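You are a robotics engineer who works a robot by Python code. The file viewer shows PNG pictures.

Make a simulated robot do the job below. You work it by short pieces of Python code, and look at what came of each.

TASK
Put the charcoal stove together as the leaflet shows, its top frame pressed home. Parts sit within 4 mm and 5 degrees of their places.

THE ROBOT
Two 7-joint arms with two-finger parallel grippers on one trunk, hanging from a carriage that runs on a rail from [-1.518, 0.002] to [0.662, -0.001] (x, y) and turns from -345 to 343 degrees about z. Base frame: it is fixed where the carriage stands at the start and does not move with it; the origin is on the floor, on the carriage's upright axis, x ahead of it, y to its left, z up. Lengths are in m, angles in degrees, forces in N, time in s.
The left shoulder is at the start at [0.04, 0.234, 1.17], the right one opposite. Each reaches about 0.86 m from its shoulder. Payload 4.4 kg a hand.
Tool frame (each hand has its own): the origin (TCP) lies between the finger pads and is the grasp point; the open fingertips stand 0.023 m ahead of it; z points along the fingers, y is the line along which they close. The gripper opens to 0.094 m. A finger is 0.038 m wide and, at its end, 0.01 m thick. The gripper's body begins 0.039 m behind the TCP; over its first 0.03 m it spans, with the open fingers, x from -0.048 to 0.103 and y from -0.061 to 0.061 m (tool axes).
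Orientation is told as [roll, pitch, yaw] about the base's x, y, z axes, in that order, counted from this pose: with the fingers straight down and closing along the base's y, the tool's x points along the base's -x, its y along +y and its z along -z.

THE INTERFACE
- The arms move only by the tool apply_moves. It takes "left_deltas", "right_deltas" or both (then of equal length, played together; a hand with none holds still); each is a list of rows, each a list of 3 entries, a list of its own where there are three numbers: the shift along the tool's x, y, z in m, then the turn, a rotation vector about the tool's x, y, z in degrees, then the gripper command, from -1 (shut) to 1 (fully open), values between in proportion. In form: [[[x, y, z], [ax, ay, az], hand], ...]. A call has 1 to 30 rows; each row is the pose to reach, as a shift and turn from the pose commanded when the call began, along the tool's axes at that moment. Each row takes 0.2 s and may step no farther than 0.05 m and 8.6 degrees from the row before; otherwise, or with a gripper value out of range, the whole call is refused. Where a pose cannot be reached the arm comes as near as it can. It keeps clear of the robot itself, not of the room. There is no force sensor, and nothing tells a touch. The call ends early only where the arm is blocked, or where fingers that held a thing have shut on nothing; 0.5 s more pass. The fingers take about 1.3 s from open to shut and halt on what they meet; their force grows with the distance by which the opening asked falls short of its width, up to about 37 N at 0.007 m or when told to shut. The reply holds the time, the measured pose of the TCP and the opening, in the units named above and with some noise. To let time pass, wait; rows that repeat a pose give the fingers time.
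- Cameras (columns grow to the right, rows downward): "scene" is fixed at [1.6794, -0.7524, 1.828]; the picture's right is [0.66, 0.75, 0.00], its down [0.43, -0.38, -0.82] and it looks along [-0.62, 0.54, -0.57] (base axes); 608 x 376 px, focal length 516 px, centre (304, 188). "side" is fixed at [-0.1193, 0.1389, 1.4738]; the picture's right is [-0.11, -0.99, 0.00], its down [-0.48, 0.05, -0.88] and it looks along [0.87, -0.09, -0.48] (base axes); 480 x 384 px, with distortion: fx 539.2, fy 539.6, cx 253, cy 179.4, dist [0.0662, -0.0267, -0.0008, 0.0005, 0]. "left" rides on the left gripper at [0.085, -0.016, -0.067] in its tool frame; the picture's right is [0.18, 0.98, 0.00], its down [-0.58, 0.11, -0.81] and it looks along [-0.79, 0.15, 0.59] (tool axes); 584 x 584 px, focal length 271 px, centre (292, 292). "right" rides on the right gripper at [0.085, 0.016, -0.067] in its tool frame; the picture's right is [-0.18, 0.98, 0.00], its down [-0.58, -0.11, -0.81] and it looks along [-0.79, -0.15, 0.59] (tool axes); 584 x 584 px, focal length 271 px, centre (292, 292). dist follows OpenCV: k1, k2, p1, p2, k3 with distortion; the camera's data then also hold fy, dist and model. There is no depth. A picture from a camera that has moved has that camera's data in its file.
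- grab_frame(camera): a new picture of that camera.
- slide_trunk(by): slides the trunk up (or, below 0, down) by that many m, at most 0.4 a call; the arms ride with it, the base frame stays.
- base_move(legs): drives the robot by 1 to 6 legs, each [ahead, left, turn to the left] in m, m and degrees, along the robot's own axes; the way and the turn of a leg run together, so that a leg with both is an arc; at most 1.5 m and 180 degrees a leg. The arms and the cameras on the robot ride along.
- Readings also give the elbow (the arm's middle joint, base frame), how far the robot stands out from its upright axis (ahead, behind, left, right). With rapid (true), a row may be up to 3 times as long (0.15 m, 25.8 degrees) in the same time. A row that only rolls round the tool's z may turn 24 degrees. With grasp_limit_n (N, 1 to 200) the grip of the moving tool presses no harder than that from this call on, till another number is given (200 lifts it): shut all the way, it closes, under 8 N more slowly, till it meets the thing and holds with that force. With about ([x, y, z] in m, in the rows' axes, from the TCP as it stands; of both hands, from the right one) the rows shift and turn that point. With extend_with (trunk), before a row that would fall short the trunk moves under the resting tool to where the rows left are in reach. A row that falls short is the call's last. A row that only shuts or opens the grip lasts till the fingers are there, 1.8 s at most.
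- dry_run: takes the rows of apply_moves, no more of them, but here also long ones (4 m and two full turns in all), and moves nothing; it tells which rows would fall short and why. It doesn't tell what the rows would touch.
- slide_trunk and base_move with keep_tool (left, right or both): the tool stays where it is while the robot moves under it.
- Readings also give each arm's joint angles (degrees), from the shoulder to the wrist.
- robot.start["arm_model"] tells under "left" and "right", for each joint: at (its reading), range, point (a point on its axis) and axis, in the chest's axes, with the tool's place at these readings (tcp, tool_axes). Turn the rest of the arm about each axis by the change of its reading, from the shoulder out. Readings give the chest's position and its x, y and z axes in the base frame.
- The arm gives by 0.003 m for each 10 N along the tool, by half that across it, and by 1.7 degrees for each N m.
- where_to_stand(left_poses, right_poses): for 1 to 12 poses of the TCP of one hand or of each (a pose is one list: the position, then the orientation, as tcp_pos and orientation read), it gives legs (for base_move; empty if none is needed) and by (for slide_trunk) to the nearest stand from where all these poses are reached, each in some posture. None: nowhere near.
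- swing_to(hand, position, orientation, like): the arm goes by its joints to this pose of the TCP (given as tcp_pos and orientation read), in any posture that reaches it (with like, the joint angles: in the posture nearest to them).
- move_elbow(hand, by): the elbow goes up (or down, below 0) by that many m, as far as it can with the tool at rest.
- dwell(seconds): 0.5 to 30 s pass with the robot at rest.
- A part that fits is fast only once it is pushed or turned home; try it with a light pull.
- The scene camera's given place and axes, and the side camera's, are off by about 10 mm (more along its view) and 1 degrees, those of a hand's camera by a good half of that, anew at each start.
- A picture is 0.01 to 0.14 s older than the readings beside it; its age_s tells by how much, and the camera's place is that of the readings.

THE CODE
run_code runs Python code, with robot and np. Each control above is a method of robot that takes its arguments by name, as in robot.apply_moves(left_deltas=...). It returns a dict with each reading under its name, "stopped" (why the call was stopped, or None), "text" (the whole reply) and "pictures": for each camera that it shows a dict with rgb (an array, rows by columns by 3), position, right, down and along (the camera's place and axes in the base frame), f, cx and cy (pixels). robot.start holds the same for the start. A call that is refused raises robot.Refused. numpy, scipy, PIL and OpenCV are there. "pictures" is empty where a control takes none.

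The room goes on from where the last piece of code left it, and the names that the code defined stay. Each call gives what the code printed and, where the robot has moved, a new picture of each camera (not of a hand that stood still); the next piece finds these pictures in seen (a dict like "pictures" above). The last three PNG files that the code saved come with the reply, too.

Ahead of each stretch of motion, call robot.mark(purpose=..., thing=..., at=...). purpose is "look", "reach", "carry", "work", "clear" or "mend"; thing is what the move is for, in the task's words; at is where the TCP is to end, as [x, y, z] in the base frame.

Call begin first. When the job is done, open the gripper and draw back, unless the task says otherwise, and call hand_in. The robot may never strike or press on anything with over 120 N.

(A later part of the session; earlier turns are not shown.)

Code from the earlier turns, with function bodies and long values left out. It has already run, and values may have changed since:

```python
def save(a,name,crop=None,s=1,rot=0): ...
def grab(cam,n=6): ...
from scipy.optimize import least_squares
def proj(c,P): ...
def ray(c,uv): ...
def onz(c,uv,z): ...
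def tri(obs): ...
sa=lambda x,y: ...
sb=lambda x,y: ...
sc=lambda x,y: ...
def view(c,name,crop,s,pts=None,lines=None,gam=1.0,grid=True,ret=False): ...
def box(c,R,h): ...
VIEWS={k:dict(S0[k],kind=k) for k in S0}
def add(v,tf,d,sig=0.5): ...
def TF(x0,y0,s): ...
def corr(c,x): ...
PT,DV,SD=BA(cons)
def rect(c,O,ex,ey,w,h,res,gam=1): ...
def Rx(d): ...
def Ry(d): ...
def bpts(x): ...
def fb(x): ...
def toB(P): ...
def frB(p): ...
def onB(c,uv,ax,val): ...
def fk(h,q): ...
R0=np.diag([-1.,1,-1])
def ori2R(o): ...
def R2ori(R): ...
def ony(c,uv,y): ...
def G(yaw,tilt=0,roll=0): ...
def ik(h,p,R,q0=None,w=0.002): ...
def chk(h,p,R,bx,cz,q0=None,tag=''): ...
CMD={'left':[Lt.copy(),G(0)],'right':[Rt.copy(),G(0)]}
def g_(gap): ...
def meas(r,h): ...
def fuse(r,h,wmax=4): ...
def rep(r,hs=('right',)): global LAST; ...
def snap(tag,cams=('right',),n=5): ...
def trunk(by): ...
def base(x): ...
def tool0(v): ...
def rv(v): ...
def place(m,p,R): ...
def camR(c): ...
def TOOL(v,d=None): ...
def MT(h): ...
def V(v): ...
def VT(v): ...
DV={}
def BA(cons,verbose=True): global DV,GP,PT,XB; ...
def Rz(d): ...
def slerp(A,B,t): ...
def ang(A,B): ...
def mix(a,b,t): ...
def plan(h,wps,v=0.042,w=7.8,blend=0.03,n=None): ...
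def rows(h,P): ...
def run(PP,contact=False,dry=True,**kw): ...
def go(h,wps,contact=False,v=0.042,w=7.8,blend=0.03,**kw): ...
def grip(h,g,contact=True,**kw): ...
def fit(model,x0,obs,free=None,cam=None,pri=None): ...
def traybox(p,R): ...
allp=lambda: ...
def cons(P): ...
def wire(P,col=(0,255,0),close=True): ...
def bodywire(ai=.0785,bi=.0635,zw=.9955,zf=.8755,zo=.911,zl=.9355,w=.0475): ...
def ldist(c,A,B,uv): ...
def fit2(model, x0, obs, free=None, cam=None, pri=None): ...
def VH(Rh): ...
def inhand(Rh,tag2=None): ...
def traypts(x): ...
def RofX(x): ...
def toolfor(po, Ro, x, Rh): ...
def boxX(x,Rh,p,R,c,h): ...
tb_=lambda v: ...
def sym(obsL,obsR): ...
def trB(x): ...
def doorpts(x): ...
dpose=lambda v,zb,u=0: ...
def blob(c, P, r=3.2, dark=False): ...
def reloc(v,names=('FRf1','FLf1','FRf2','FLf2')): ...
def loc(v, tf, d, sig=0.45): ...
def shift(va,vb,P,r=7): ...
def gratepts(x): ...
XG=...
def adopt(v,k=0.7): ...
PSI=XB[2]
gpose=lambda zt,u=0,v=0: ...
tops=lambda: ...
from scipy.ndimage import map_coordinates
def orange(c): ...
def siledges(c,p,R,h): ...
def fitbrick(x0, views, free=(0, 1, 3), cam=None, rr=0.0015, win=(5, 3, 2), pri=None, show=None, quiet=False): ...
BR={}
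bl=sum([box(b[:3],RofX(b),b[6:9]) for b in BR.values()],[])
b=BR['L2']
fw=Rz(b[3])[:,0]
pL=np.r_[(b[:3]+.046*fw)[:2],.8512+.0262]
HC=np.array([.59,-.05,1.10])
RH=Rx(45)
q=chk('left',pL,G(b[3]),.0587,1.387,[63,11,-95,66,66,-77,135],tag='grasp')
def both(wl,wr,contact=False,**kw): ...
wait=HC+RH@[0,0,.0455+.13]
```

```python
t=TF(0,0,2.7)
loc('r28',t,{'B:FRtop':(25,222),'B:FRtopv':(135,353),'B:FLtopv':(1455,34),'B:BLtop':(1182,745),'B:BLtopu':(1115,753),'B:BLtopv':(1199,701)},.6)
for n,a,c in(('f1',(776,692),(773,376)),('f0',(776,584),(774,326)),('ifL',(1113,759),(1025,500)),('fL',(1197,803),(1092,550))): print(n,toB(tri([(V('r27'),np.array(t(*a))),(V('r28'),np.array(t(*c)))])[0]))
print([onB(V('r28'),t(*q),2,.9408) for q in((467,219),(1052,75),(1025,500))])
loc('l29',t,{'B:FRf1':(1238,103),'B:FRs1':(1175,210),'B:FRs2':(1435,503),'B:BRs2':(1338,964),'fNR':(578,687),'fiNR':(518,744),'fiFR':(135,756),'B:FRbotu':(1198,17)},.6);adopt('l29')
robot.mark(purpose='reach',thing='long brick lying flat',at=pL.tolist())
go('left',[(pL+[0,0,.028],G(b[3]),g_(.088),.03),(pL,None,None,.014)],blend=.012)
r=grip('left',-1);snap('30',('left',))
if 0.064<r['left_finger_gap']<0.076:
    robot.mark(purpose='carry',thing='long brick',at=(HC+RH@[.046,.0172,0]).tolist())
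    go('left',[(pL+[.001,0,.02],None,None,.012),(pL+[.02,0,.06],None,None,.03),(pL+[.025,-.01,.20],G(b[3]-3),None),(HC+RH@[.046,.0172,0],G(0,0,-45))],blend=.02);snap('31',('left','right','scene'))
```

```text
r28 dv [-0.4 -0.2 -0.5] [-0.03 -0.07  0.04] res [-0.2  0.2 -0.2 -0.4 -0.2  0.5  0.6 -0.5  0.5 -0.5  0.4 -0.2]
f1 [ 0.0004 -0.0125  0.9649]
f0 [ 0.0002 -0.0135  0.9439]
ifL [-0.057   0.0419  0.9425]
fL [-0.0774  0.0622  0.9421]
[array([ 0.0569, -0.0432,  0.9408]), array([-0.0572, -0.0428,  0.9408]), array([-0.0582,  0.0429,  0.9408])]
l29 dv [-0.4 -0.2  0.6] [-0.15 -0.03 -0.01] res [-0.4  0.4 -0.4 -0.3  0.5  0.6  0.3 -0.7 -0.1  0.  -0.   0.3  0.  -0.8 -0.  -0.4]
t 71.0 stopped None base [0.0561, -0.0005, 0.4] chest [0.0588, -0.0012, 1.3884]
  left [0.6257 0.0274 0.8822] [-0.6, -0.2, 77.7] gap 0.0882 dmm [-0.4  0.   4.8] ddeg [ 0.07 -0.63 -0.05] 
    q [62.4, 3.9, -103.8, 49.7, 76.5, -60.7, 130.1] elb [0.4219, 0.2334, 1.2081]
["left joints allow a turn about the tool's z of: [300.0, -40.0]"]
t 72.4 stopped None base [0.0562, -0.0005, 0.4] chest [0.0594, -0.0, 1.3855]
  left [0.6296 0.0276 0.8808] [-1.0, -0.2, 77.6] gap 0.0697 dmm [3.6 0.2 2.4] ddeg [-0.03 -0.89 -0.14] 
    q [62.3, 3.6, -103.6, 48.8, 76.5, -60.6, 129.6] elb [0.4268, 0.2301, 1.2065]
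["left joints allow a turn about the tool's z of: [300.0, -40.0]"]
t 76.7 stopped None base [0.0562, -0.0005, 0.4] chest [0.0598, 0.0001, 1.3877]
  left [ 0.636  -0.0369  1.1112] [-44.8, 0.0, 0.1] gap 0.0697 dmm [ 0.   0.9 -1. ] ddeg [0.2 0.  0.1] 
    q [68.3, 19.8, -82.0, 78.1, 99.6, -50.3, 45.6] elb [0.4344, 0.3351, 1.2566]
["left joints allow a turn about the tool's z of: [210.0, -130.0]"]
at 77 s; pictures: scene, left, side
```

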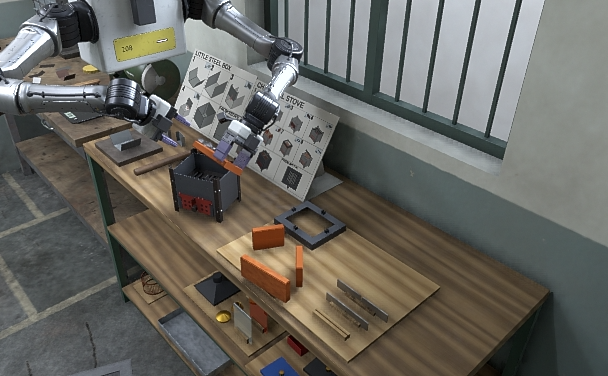

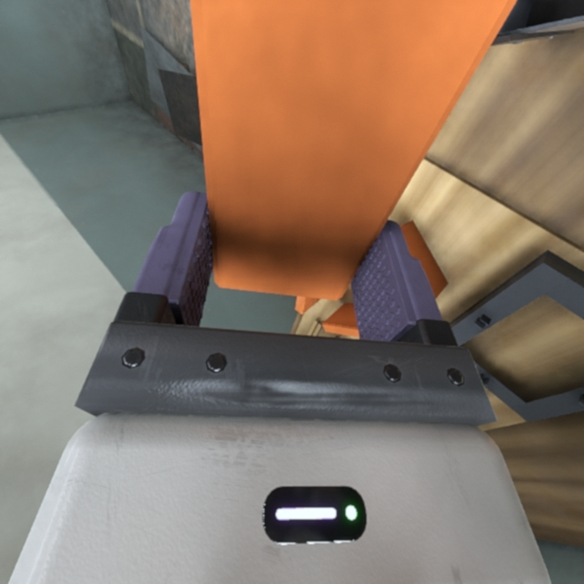

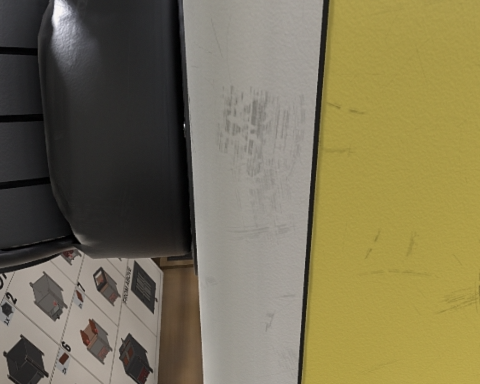

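```python
for n in('FRf2','FRs2','FRs1','FLf2','FLf1'): print(n,shift('scene','scene31',PT['B:'+n],3))
print('board',shift('scene','scene31',PT['bdNR'],4),shift('scene','scene31',PT['bdFR'],4))
HL=[.0785,.009,.035]
xb=fitbrick(np.r_[HC,0,0,45,HL],['l31','r31','scene31'],free=range(6),win=(10,6,3,2),rr=.002)
view(V('r31'),'a.png',(0,0,584,380),2.7,gam=.8,lines=box(xb[:3],RofX(xb),xb[6:9]))
view(V('l31'),'b.png',(0,0,584,380),2,gam=.8,lines=box(xb[:3],RofX(xb),xb[6:9]))
p,R=TOOL('l31');print('left tcp in brick',RofX(xb).T@(p-xb[:3]))
```

```text
FRf2 [0. 0.]
FRs2 [0. 0.]
FRs1 [0. 0.]
FLf2 [0. 0.]
FLf1 [0. 0.]
board [0. 0.] [0.1 0. ]
brick [ 0.591  -0.0521  1.0949 -0.201   0.1837 46.0566  0.0785  0.009   0.035 ] +- [0.0006 0.0001 0.0002 0.2116 0.3202 0.2889] n {'l31': 30, 'r31': 40, 'scene31': 55} rms 0.75
left tcp in brick [ 0.0449  0.0217 -0.0004]
at 77 s; pictures: a.png, b.png
```

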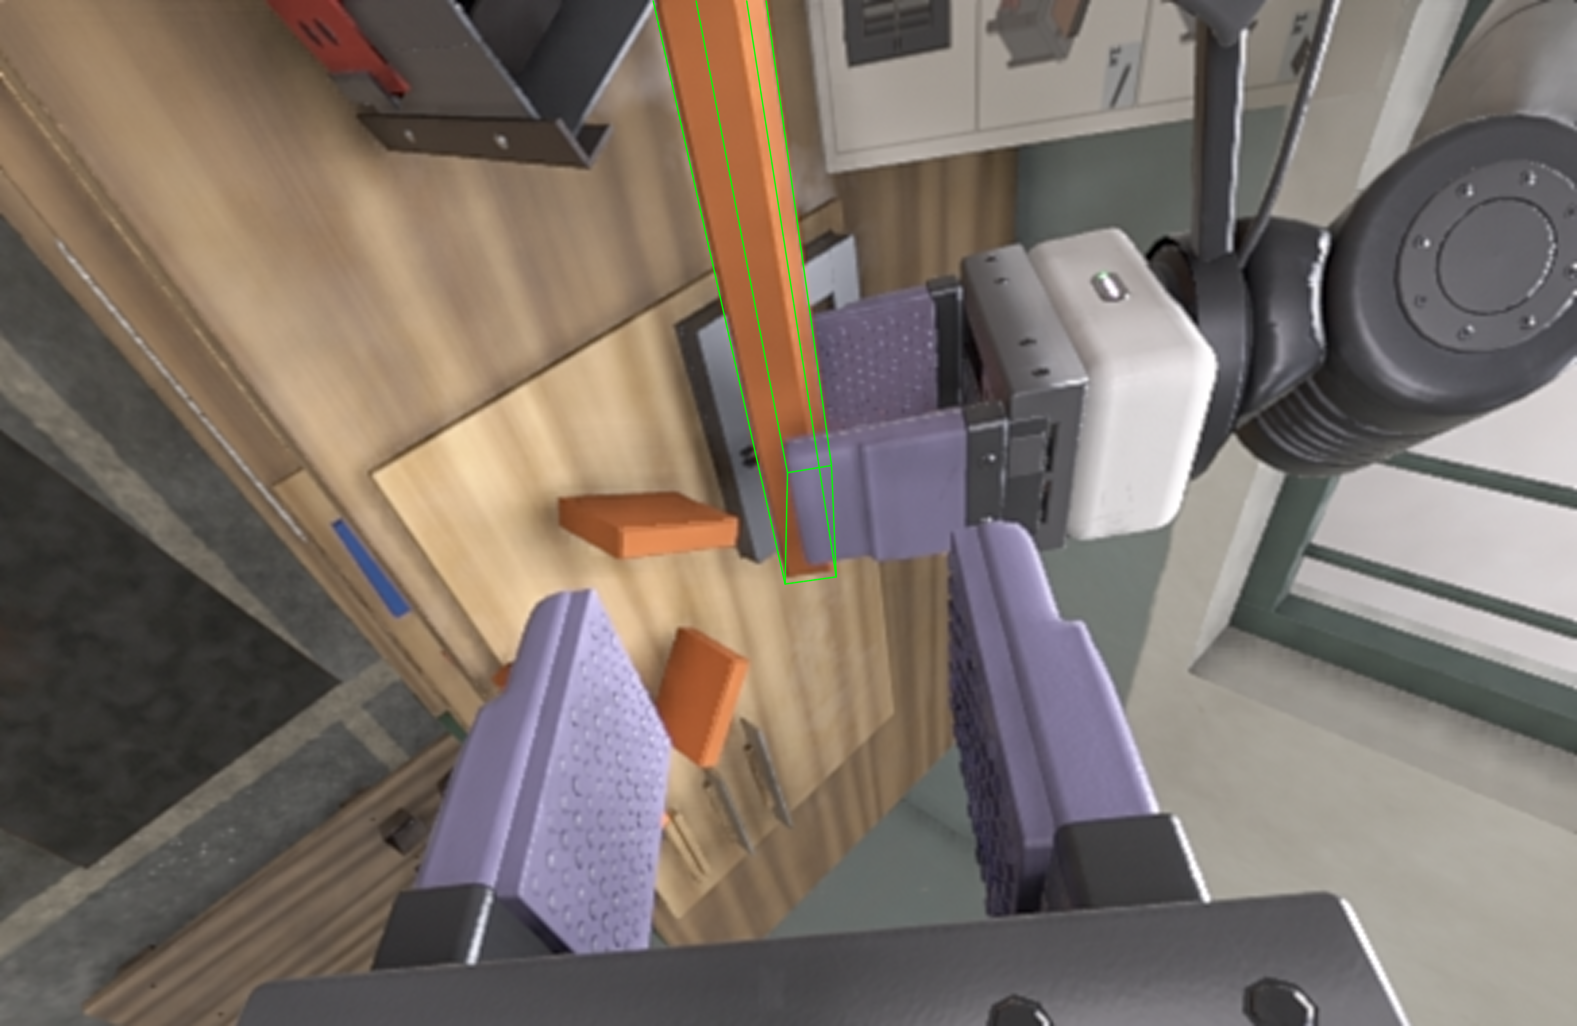

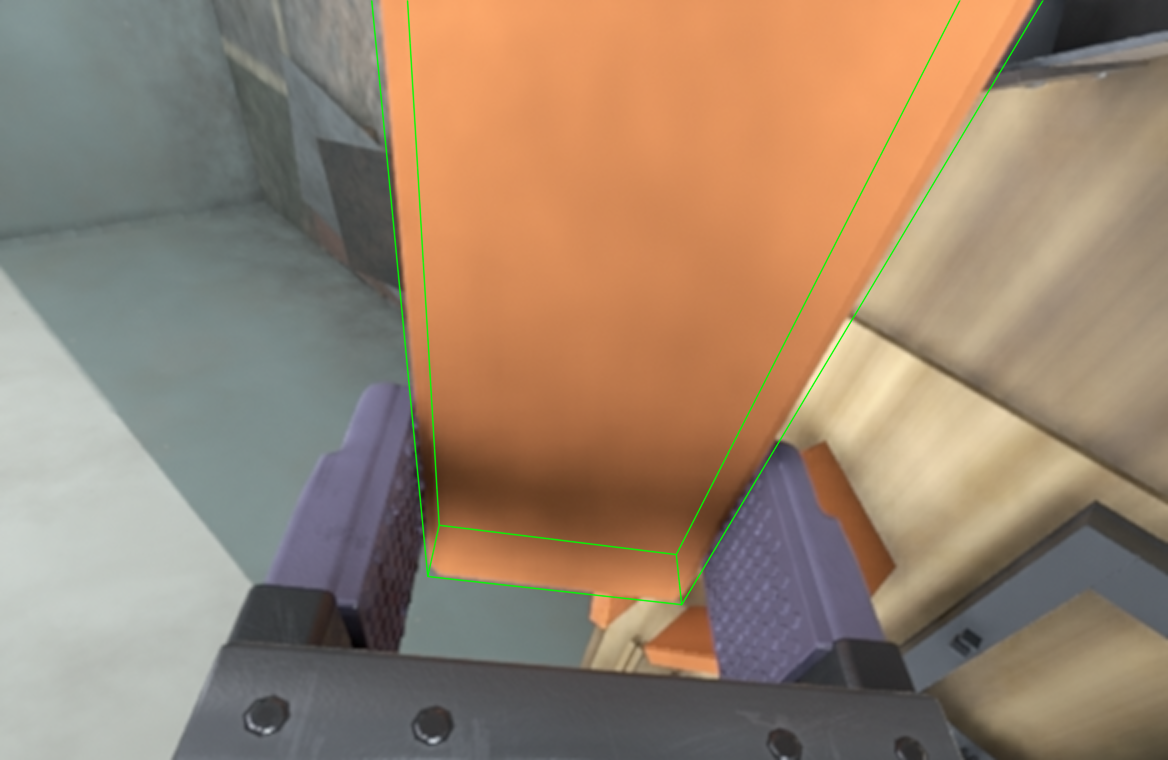

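```python
Rb=Rz(-.1)@Ry(.1)@Rx(45.6);pr=xb[:3]+Rb@[-.001,0,.0445];Rr=Rb@R0
robot.mark(purpose='reach',thing='long brick',at=pr.tolist())
go('right',[(pr+Rb@[-.003,0,.03],Rr,g_(.04),.035),(pr,Rr,g_(.034),.012)],blend=.01);snap('32',('right','left'))
r=grip('right',-1);snap('33',('right','left'))
LP=np.array([.60,.17,1.21]);LR=G(-120,10)
q=LAST['left_joint angles']
for w_ in plan('left',[(CMD['left'][0]+Rb@[.005,.07,0],None),(LP,LR)])[::4]+[(LP,LR)]: q=chk('left',w_[0],w_[1],.059,1.388,q)
view(V('r33'),'a.png',(0,0,584,380),2,gam=.8)
```

```text
t 78.3 stopped None base [0.0562, -0.0005, 0.4] chest [0.0594, -0.001, 1.3878]
  right [ 0.5899 -0.086   1.1268] [45.9, 0.3, -0.1] gap 0.0348 dmm [-0.1 -2.1  0.7] ddeg [ 0.3  0.2 -0. ] 
    q [71.9, 40.9, -88.0, 96.8, 108.1, -46.0, 41.8] elb [0.3898, -0.4529, 1.2938]
["right joints allow a turn about the tool's z of: [160.0, -210.0]"]
t 79.3 stopped None base [0.0562, -0.0005, 0.4] chest [0.0594, -0.001, 1.3878]
  right [ 0.5899 -0.0856  1.127 ] [45.9, 0.3, -0.1] gap 0.0176 dmm [-0.1 -1.2  0.8] ddeg [ 0.23  0.15 -0.  ] 
    q [71.9, 40.9, -88.0, 96.8, 108.0, -46.0, 41.9] elb [0.3906, -0.4511, 1.2925]
["right joints allow a turn about the tool's z of: [160.0, -210.0]"]
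 0.059 1.388 [ 69.  22. -81.  80. 101. -51.  46.] err 0.00 elbow [0.44 0.35 1.27]
 0.059 1.388 [ 73.  28. -78.  82. 107. -67.  19.] err 0.00 elbow [0.43 0.39 1.29]
 0.059 1.388 [ 76.  30. -78.  83. 106. -79. -10.] err 0.00 elbow [0.43 0.4  1.31]
 0.059 1.388 [ 79.  34. -80.  87. 102. -86. -36.] err 0.00 elbow [0.42 0.42 1.33]
 0.059 1.388 [ 82.  39. -82.  95.  94. -89. -61.] err 0.00 elbow [0.41 0.44 1.35]
 0.059 1.388 [ 82.  39. -82.  96.  93. -89. -64.] err 0.00 elbow [0.41 0.45 1.35]
at 79 s; pictures: scene, right, side, a.png
```

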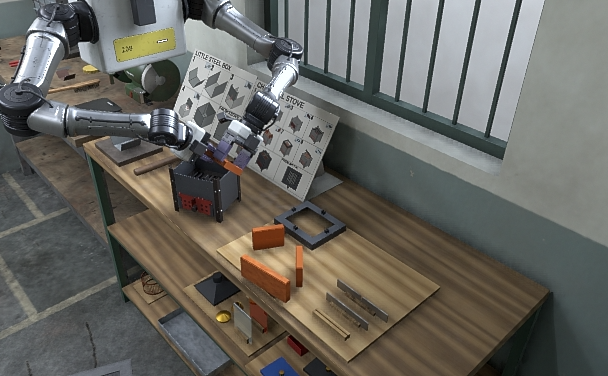

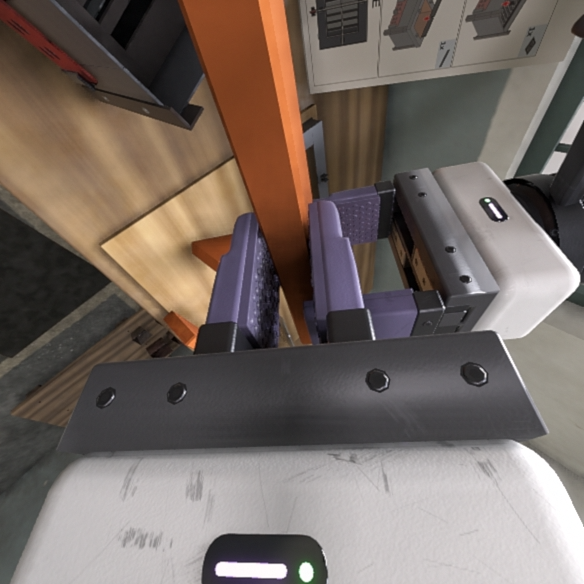

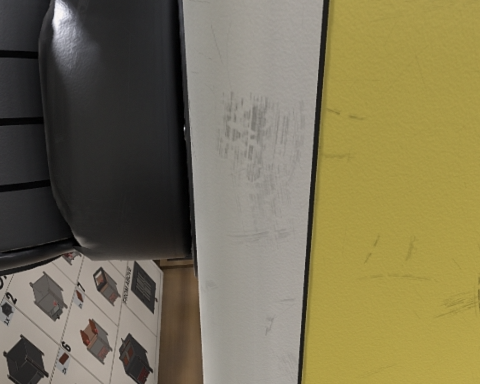

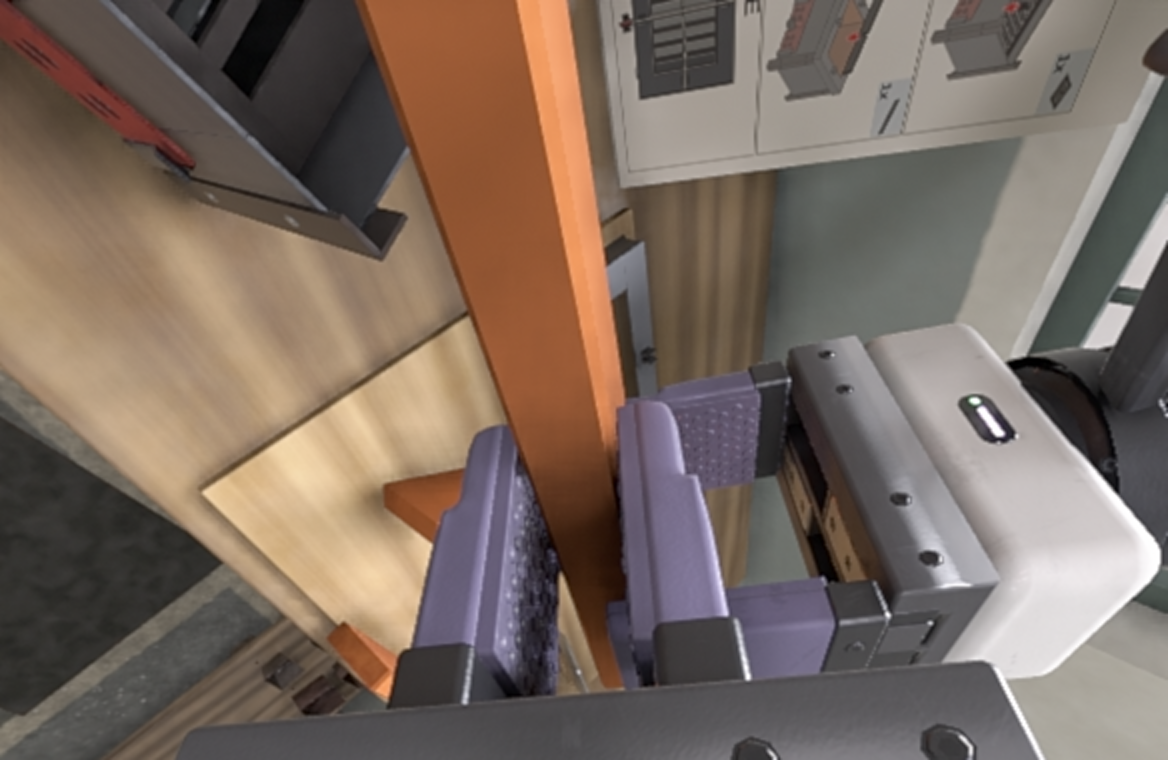

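```python
LP=np.array([.63,.15,1.21]);LR=G(-130,8)
robot.mark(purpose='clear',thing='long brick',at=LP.tolist())
grip('left',1.0);snap('34',('right','left'))
pt=frB([0,-.052,1.106])
robot.mark(purpose='carry',thing='long brick',at=frB([0,-.0553,1.021]).tolist())
PL=plan('left',[(CMD['left'][0]+Rb@[.006,.06,0],None,None,.025),(LP,LR)],blend=.02)
PR=plan('right',[(pt+[0.01,-.003,.015],G(PSI,0,2)),(pt,G(PSI),None,.015)],blend=.01)
hold=(CMD['right'][0],CMD['right'][1],-1);PR=[hold]*4+PR;PR+=[PR[-1]]*(len(PL)-len(PR));print(len(PL),len(PR))
run({'left':PL,'right':PR});snap('35',('left','right','scene'));print(LAST['stands out'])
```

```text
t 80.3 stopped None base [0.0562, -0.0005, 0.4] chest [0.0594, -0.001, 1.3877]
  left [ 0.6349 -0.0368  1.1106] [-44.8, 0.1, 0.1] gap 0.0935 dmm [-1.1  0.9 -1.4] ddeg [0.16 0.1  0.08] 
    q [68.4, 19.7, -81.9, 78.2, 99.7, -50.5, 45.7] elb [0.4379, 0.3311, 1.26]
["left joints allow a turn about the tool's z of: [210.0, -130.0]"]
20 20
t 85.4 stopped None base [0.0562, -0.0005, 0.4] chest [0.0595, -0.001, 1.3878]
  left [0.631  0.1492 1.2099] [0.0, -8.0, -129.9] gap 0.0935 dmm [ 1.  -0.8 -0.1] ddeg [ 0.  -0.   0.1] 
    q [83.2, 32.4, -82.3, 86.9, 91.8, -91.8, -75.9] elb [0.4257, 0.4118, 1.3531]
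  right [ 0.4874 -0.068   1.1048] [-0.1, -0.1, 25.4] gap 0.0176 dmm [ 0.8  0.5 -1.2] ddeg [-0.05 -0.13 -0.16] 
    q [88.0, 27.3, -108.0, 113.8, 80.2, -73.5, 63.2] elb [0.4466, -0.3785, 1.3637]
["left joints allow a turn about the tool's z of: [90.0, -250.0]", "right joints allow a turn about the tool's z of: [110.0, -230.0]"]
[0.645, 0.094, 0.483, 0.451]
at 85 s; pictures: scene, right, left, side
```

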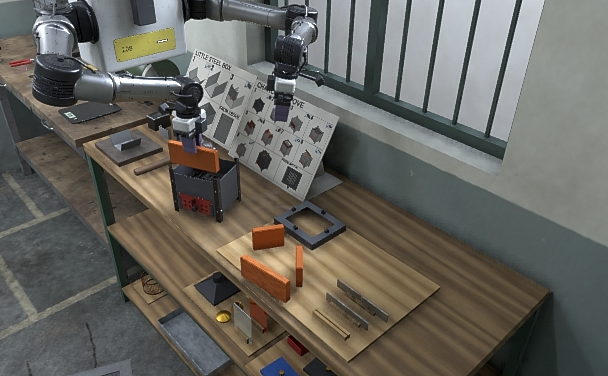

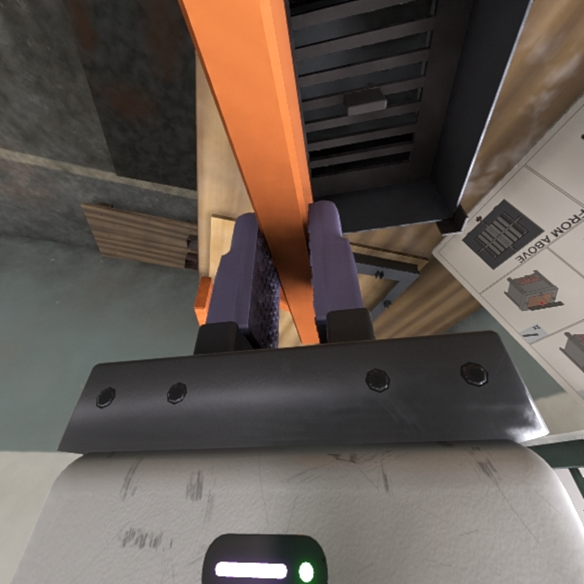

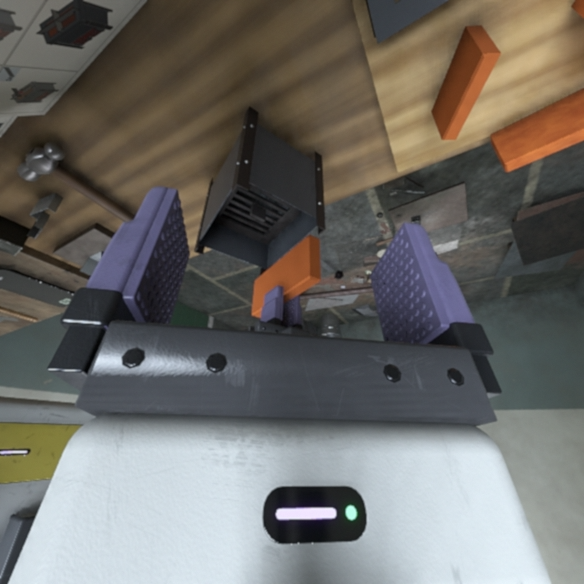

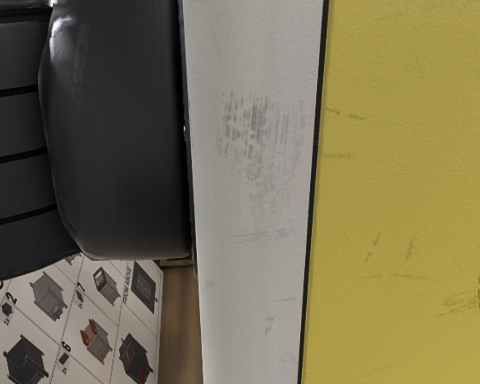

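```python
bp=lambda:[PT[n] for n in PT if n[:2]=='B:']
view(V('l35'),'a.png',(185,95,345,335),6.5,gam=.6,pts=bp())
view(V('r35'),'b.png',(270,0,545,350),4.4,gam=.6,pts=tops()+[PT['lfC']],lines=bodywire(.0795,.0645)[:4])
view(V('scene35'),'c.png',(158,128,248,228),14,gam=.7,pts=bp())
```

```text
at 85 s; pictures: a.png, b.png, c.png
```

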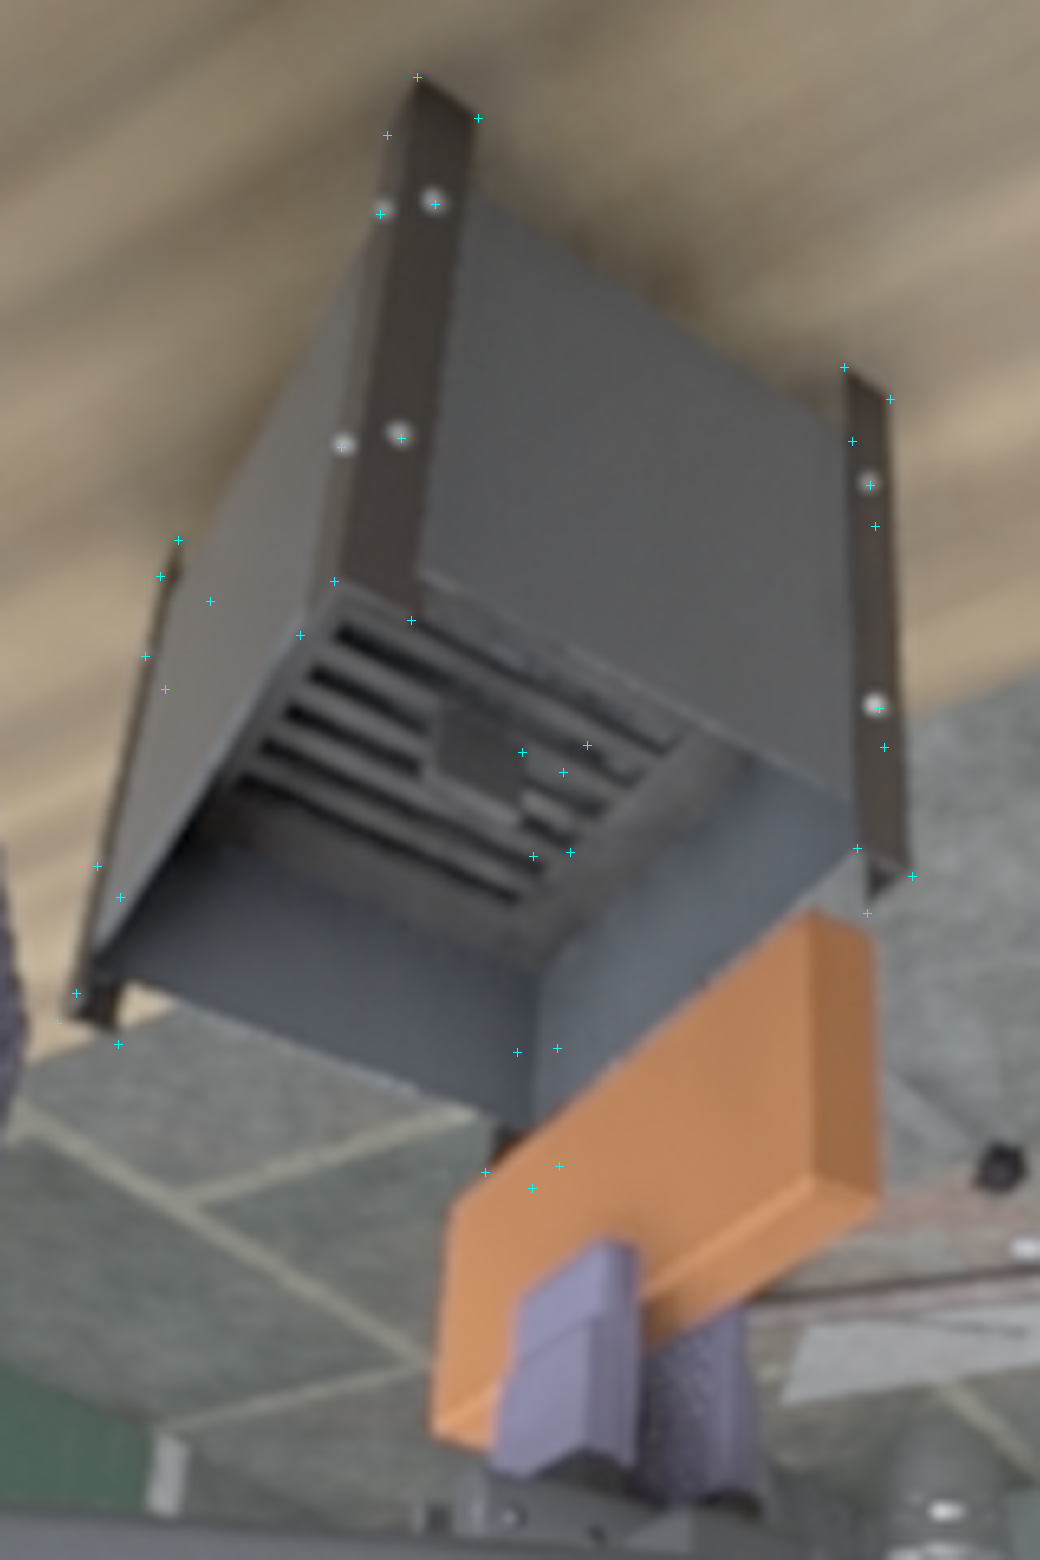

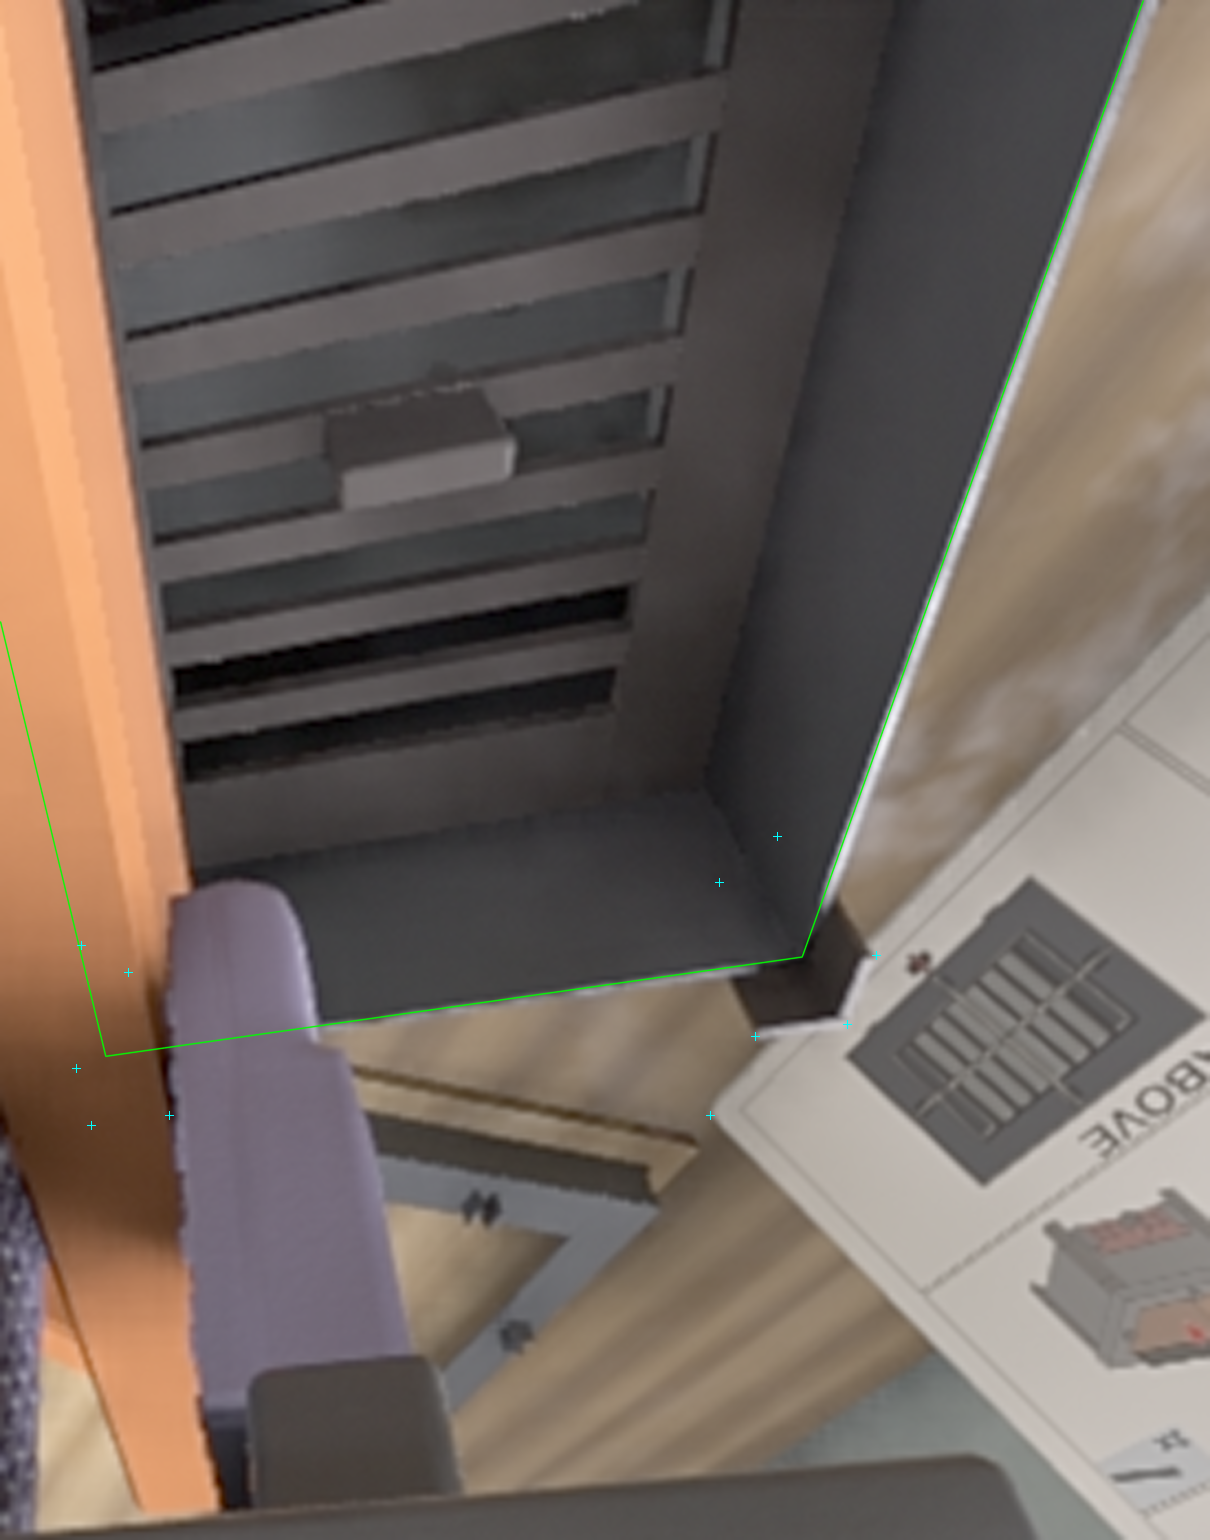

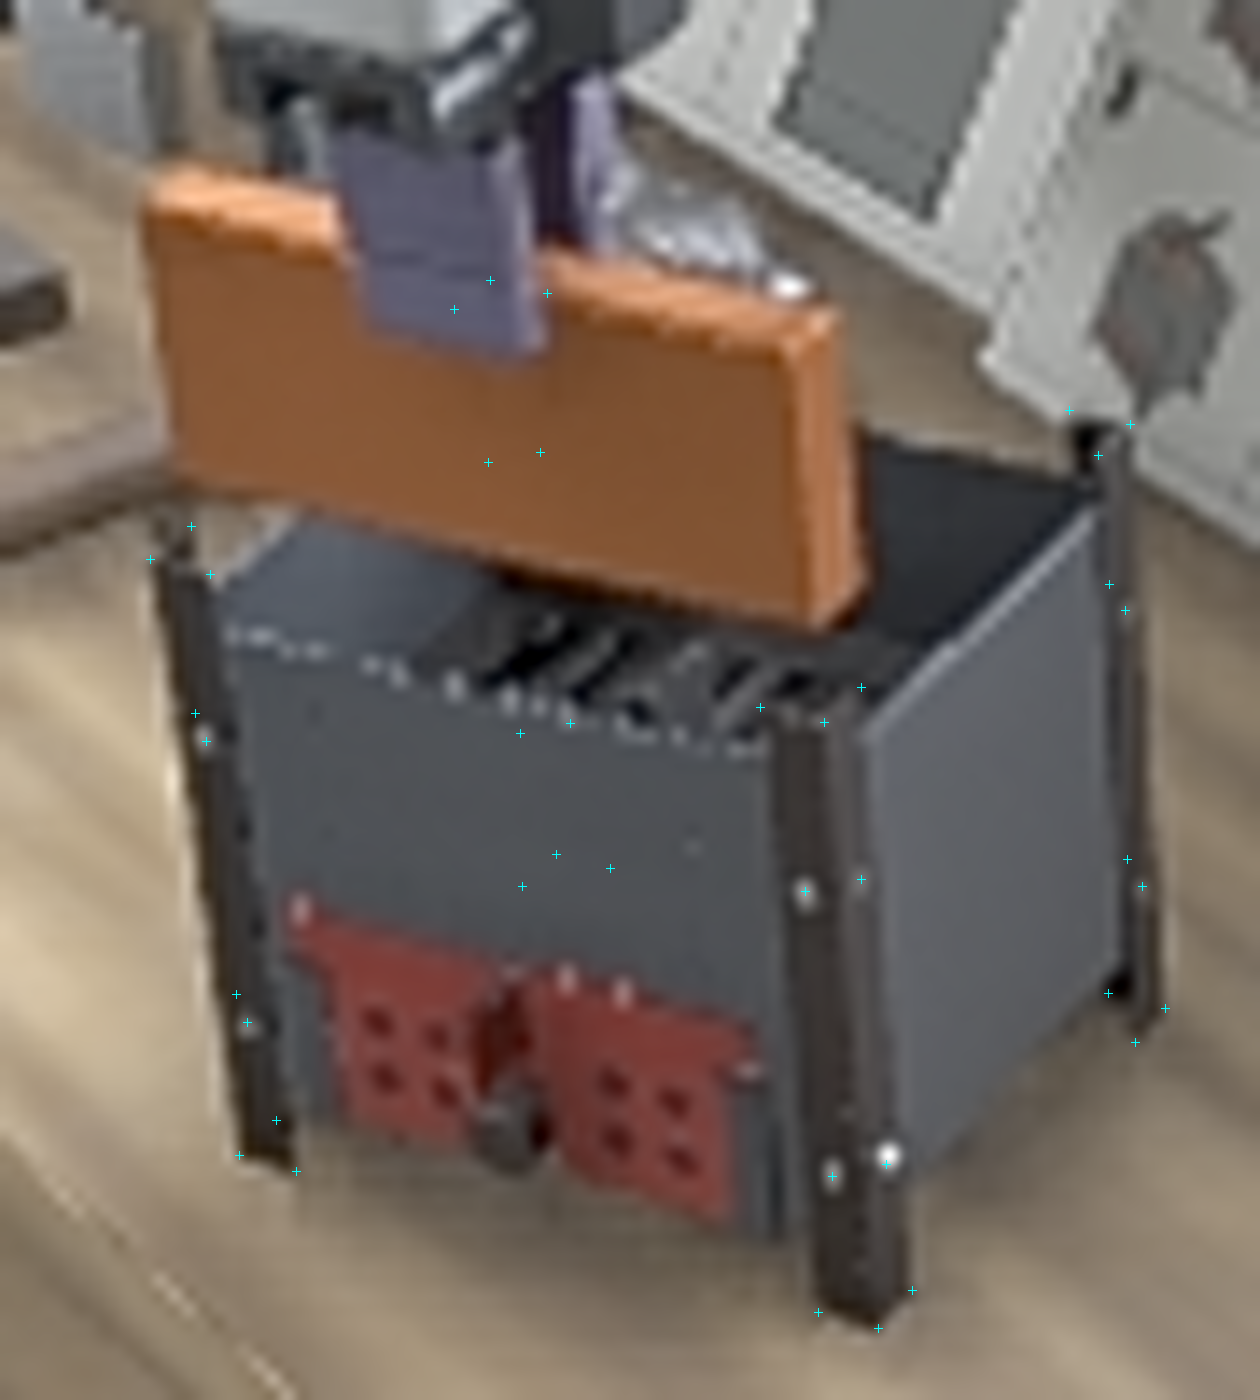

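```python
from scipy.spatial import ConvexHull
def bverts(x):
    a,b,h=x[6:9];cx,cy,cz=x[9:12]
    L=[(sx*(a-k*cx),sy*(b-k*cy),sz*(h-(1-k)*cz)) for sz in(-1,1) for k in(0,1) for sx,sy in((1,1),(-1,1),(-1,-1),(1,-1))]
    return x[:3]+np.array(L)@RofX(x).T
def bwire(x):
    P=bverts(x);return [(P[4*r+i],P[4*r+(i+1)%4]) for r in range(4) for i in range(4)]+[(P[i],P[8+i]) for i in range(4)]
def fitbrick(x0,views,free=(0,1,3),cam=None,win=(5,3,2),pri=None,keep=None):
    x=np.array(x0,float);cam=cam or V;C={v:cam(v) for v in views};F={v:orange(VIEWS[v]) for v in views};free=list(free)
    for w in win:
        O=[];Vx=bverts(x)
        for v,c in C.items():
            H,W=F[v].shape;rgb=VIEWS[v]['rgb'];rat=(rgb[...,0]+1)/(rgb[...,1]+1)
            d=Vx-c['position'];d/=np.linalg.norm(d,axis=1)[:,None];m0=d.mean(0);m0/=np.linalg.norm(m0);e1=np.cross(m0,[.3,.5,.1]);e1/=np.linalg.norm(e1);e2=np.cross(m0,e1)
            hv=ConvexHull(np.c_[d@e1,d@e2]/(d@m0)[:,None]).vertices
            for i,j in zip(hv,np.roll(hv,-1)):
                ln=np.linalg.norm(Vx[i]-Vx[j])
                if ln<.008: continue
                ts=np.linspace(.06,.94,max(3,int(ln/.003)));P=Vx[i]+ts[:,None]*(Vx[j]-Vx[i]);ok=((P-c['position'])@c['along'])>.02
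                if ok.sum()<2: continue
                ts,P=ts[ok],P[ok];n=np.cross(Vx[j]-Vx[i],P[0]-c['position']);n/=np.linalg.norm(n);n*=np.sign(n@(P[0]-x[:3]))
                uv=proj(c,P);dd=uv[-1]-uv[0];dd/=np.linalg.norm(dd);m=np.array([-dd[1],dd[0]]);m*=np.sign(m@(proj(c,P[0]+n*1e-3)-uv[0]))
                s=np.arange(-w-2.25,w+2.26,.25);T=[];U=[]
                for t_,q in zip(ts,uv):
                    Q_=q+s[:,None]*m
                    if Q_.min()<1 or Q_[:,0].max()>W-1 or Q_[:,1].max()>H-1: continue
                    if keep and v in keep and not keep[v](q): continue
                    co=[Q_[:,1]-.5,Q_[:,0]-.5];f=map_coordinates(F[v],co,order=1);ra=map_coordinates(rat,co,order=1)
                    g=f[:-4]-f[4:];k=int(np.argmax(g[7:-7]))+9
                    if ra[k-7]<1.5 or ra[k+7]>1.45: continue
                    ob=[map_coordinates(rgb[...,i_],[[co[0][k+8]],[co[1][k+8]]],order=1)[0] for i_ in range(3)]
                    if ob[2]>1.3*ob[1] and ob[0]>ob[1]*1.03: continue
                    seg=f[k-7:k+8];fr=np.clip((seg-seg[-1])/(seg[0]-seg[-1]+1e-6),-.3,1.3);T.append(t_);U.append(q+m*(s[k-7]+(fr.sum()-.5)*.25))
                if T: O.append((v,i,j,np.array(T),np.array(U),m))
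        def f(y):
            z=x.copy();z[free]=y;Vx=bverts(z);r=[(proj(C[v],Vx[i]+T[:,None]*(Vx[j]-Vx[i]))-U)@m for v,i,j,T,U,m in O]
            return np.concatenate(r+([np.array(pri(z))] if pri else []))
        s=least_squares(f,x[free],x_scale=np.array([1e-3]*3+[.5]*3+[1e-3]*6)[free],loss='soft_l1',f_scale=.4);x[free]=s.x
    sd=np.sqrt(np.diag(np.linalg.pinv(s.jac.T@s.jac)))*.7
    print('brick',x,'\n  +-',sd,{v:sum(len(o[3]) for o in O if o[0]==v) for v in views},'med %.2f'%np.median(np.abs(s.fun)));return x
CH=[.002,.003,.003]
BR['L2']=fitbrick(np.r_[BR['L2'][:9],CH],['scene','left','right','r7','r15','r19','r9','r10','r11','r16','l29'],free=(0,1,2,3,6,7,8,9,10,11));CH=list(BR['L2'][9:])
BR['L1']=fitbrick(np.r_[BR['L1'][:9],CH],['scene','side','l7','left','r6','r12','r11'],free=(0,1,2,3,6,7,8))
BR['S1']=fitbrick(np.r_[BR['S1'][:9],CH],['scene','side','l7','left','r7','r8','r11','l29'],free=(0,1,2,3,6,7,8))
BR['S2']=fitbrick(np.r_[BR['S2'][:9],CH],['scene','side','l7','r12','r14','r22','r31'],free=(0,1,2,3,6,7,8))
loc('l35',TF(185,95,6.5),{'B:BRs1':(433,201),'B:BRf1':(384,210),'B:BRs2':(399,433),'B:BRf2':(344,443),'B:FRs1':(869,483),'B:FRs2':(875,705),'B:BRbot':(417,76),'B:BRbotv':(477,115),'B:FRbot':(888,398)},.35)
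loc('r35',TF(270,0,4.4),{'B:BRtop':(846,1024),'B:BRtopv':(755,1038),'B:BRtopu':(875,956)})
print([onB(V('r35'),TF(270,0,4.4)(*q),2,.9955) for q in((400,1014),(740,965),(1143,5),(826,890))])
HL=[BR['L2'][6],.009,.035];p,R=TOOL('r35');print(toB(p),R2ori(R),toB(CMD['right'][0]))
xb=fitbrick(np.r_[p-[0,0,.0445],PSI,0,0,HL,CH],['l35','r35','scene35'],free=range(7));print(toB(xb[:3]))
for vs in(['l35','r35'],['scene35','r35']): print(toB(fitbrick(xb,vs,free=range(6))[:3]))
```

```text
brick [ 0.6164 -0.0174  0.86   77.8492  0.     90.      0.0791  0.0089  0.035   0.0019  0.0016  0.0034] 
  +- [0.     0.0001 0.0001 0.0369 0.0001 0.0001 0.     0.0003 0.0002 0.0002] {'scene': 136, 'left': 129, 'right': 98, 'r7': 90, 'r15': 146, 'r19': 29, 'r9': 133, 'r10': 101, 'r11': 126, 'r16': 114, 'l29': 103} med 0.29
brick [ 0.8864 -0.1288  0.8953  7.9798  0.      0.      0.0795  0.0086  0.0356  0.0019  0.0016  0.0034] 
  +- [0.0001 0.0001 0.0001 0.0926 0.0001 0.0001 0.0001] {'scene': 149, 'side': 142, 'l7': 133, 'left': 99, 'r6': 86, 'r12': 25, 'r11': 87} med 0.34
brick [ 0.7624 -0.0152  0.8949 61.9671  0.      0.      0.0448  0.009   0.0348  0.0019  0.0016  0.0034] 
  +- [0.0001 0.0001 0.0001 0.074  0.0001 0.0001 0.0001] {'scene': 91, 'side': 94, 'l7': 109, 'left': 92, 'r7': 102, 'r8': 63, 'r11': 103, 'l29': 54} med 0.25
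brick [  0.9119  -0.0316   0.8952 138.1029   0.       0.       0.0453   0.0088   0.0351   0.0019   0.0016   0.0034] 
  +- [0.0001 0.0001 0.0002 0.1818 0.0002 0.0001 0.0002] {'scene': 108, 'side': 86, 'l7': 110, 'r12': 68, 'r14': 35, 'r22': 26, 'r31': 98} med 0.47
l35 dv [ 0.  -0.1  0.8] [0.   0.02 0.08] res [ 0.3  0.  -0.6  0.1  0.2  0.2 -0.5  0.1  0.1 -0.1  0.4  0.1 -0.  -0.3  0.1  0.1  0.1 -0.2]
r35 dv [-0.2  0.1  0. ] [0.01 0.01 0.01] res [ 0.1  0.2 -0.1 -0.2  0.  -0. ]
[array([ 0.0793, -0.0072,  0.9955]), array([0.0792, 0.0539, 0.9955]), array([-0.0419,  0.0648,  0.9955]), array([0.0649, 0.0647, 0.9955])]
[-0.0002 -0.0516  1.1056] [-0.0413 -0.1677 25.4705] [ 0.0002 -0.052   1.1058]
brick [ 0.486  -0.0681  1.0606 25.4903 -0.5873  1.011   0.0798  0.009   0.035   0.0019  0.0016  0.0034] 
  +- [0.0003 0.0002 0.0003 0.1115 0.3151 0.1254 0.0003] {'l35': 116, 'r35': 75, 'scene35': 112} med 0.42
[-0.0005 -0.0514  1.0606]
brick [ 0.4857 -0.068   1.0616 25.515  -0.5219  0.7795  0.0798  0.009   0.035   0.0019  0.0016  0.0034] 
  +- [0.0003 0.0002 0.0004 0.1119 0.3536 0.1323] {'l35': 117, 'r35': 77} med 0.26
[-0.0006 -0.0512  1.0616]
brick [ 0.4879 -0.0674  1.0588 25.638  -0.5331  1.4966  0.0798  0.009   0.035   0.0019  0.0016  0.0034] 
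  +- [0.0005 0.0002 0.0004 0.1075 0.3239 0.1539] {'scene35': 112, 'r35': 75} med 0.29
[ 0.0016 -0.0516  1.0588]
at 85 s; pictures: none, as the robot has not moved
```

```python
adopt('r35',.8)
xh=np.array([.0002,0,-.0798,0,-.25,.2])   # bottom centre of the brick in the hand
bpose=lambda u,v,z,yaw=0:toolfor(frB([u,v,z]),Rz(PSI+yaw),xh,G(0))+(-1,)
r=run({'right':[bpose(0,-.0525,z) for z in(1.022,1.015,1.009,1.003,.998,.994,.990,.986)]},contact=True);snap('36')
p,R=TOOL('r36');print(toB(p),R2ori(R))
if abs(p[2]-CMD['right'][0][2])<.002 and ang(R,CMD['right'][1])<.9:
    r=run({'right':[bpose(0,v,z) for v,z in((-.0525,.981),(-.0527,.973),(-.053,.965),(-.0535,.957),(-.054,.950),(-.0548,.9455),(-.0553,.9435),(-.0555,.9425),(-.0555,.9412))]},contact=True);snap('37',('right','left','scene'))
    p,R=TOOL('r37');print(toB(p),R2ori(R))
    xb=np.r_[frB([0,-.0555,.9415+.035]),PSI,0,0,.0788,.009,.035,CH]
    view(V('r37'),'a.png',(0,0,584,380),2.7,gam=.6,lines=bodywire(.0795,.0645)[:4]+bwire(xb),pts=tops())
    DV['l37']=np.zeros(6);VIEWS['l37']['T0']=TOOL('l35')
    view(V('l37'),'b.png',(185,150,345,300),8,gam=.6,pts=tops(),lines=bwire(xb))
```

```text
t 87.5 stopped None base [0.0562, -0.0005, 0.4] chest [0.0595, -0.001, 1.3883]
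  right [ 0.4864 -0.0687  1.0668] [-0.2, 0.2, 25.4] gap 0.0176 dmm [-0.5 -0.1  1. ] ddeg [ 0.02 -0.05 -0.16] 
    q [84.8, 26.0, -110.8, 110.8, 76.9, -70.7, 62.8] elb [0.4468, -0.3725, 1.3415]
["right joints allow a turn about the tool's z of: [110.0, -230.0]"]
[-0.0001 -0.0521  1.0668] [-0.1785  0.2403 25.4885]
t 89.6 stopped None base [0.0562, -0.0005, 0.4] chest [0.0595, -0.001, 1.3883]
  right [ 0.4872 -0.0719  1.0208] [-0.2, 0.2, 25.4] gap 0.0176 dmm [-1.  -0.6 -0.2] ddeg [ 0.02 -0.05 -0.16] 
    q [80.2, 25.2, -112.6, 107.0, 72.7, -68.0, 62.0] elb [0.4442, -0.3639, 1.3149]
["right joints allow a turn about the tool's z of: [140.0, -240.0]"]
[ 0.0001 -0.0548  1.0211] [-0.1454  0.1782 25.4755]
at 90 s; pictures: scene, right, side, a.png, b.png
```

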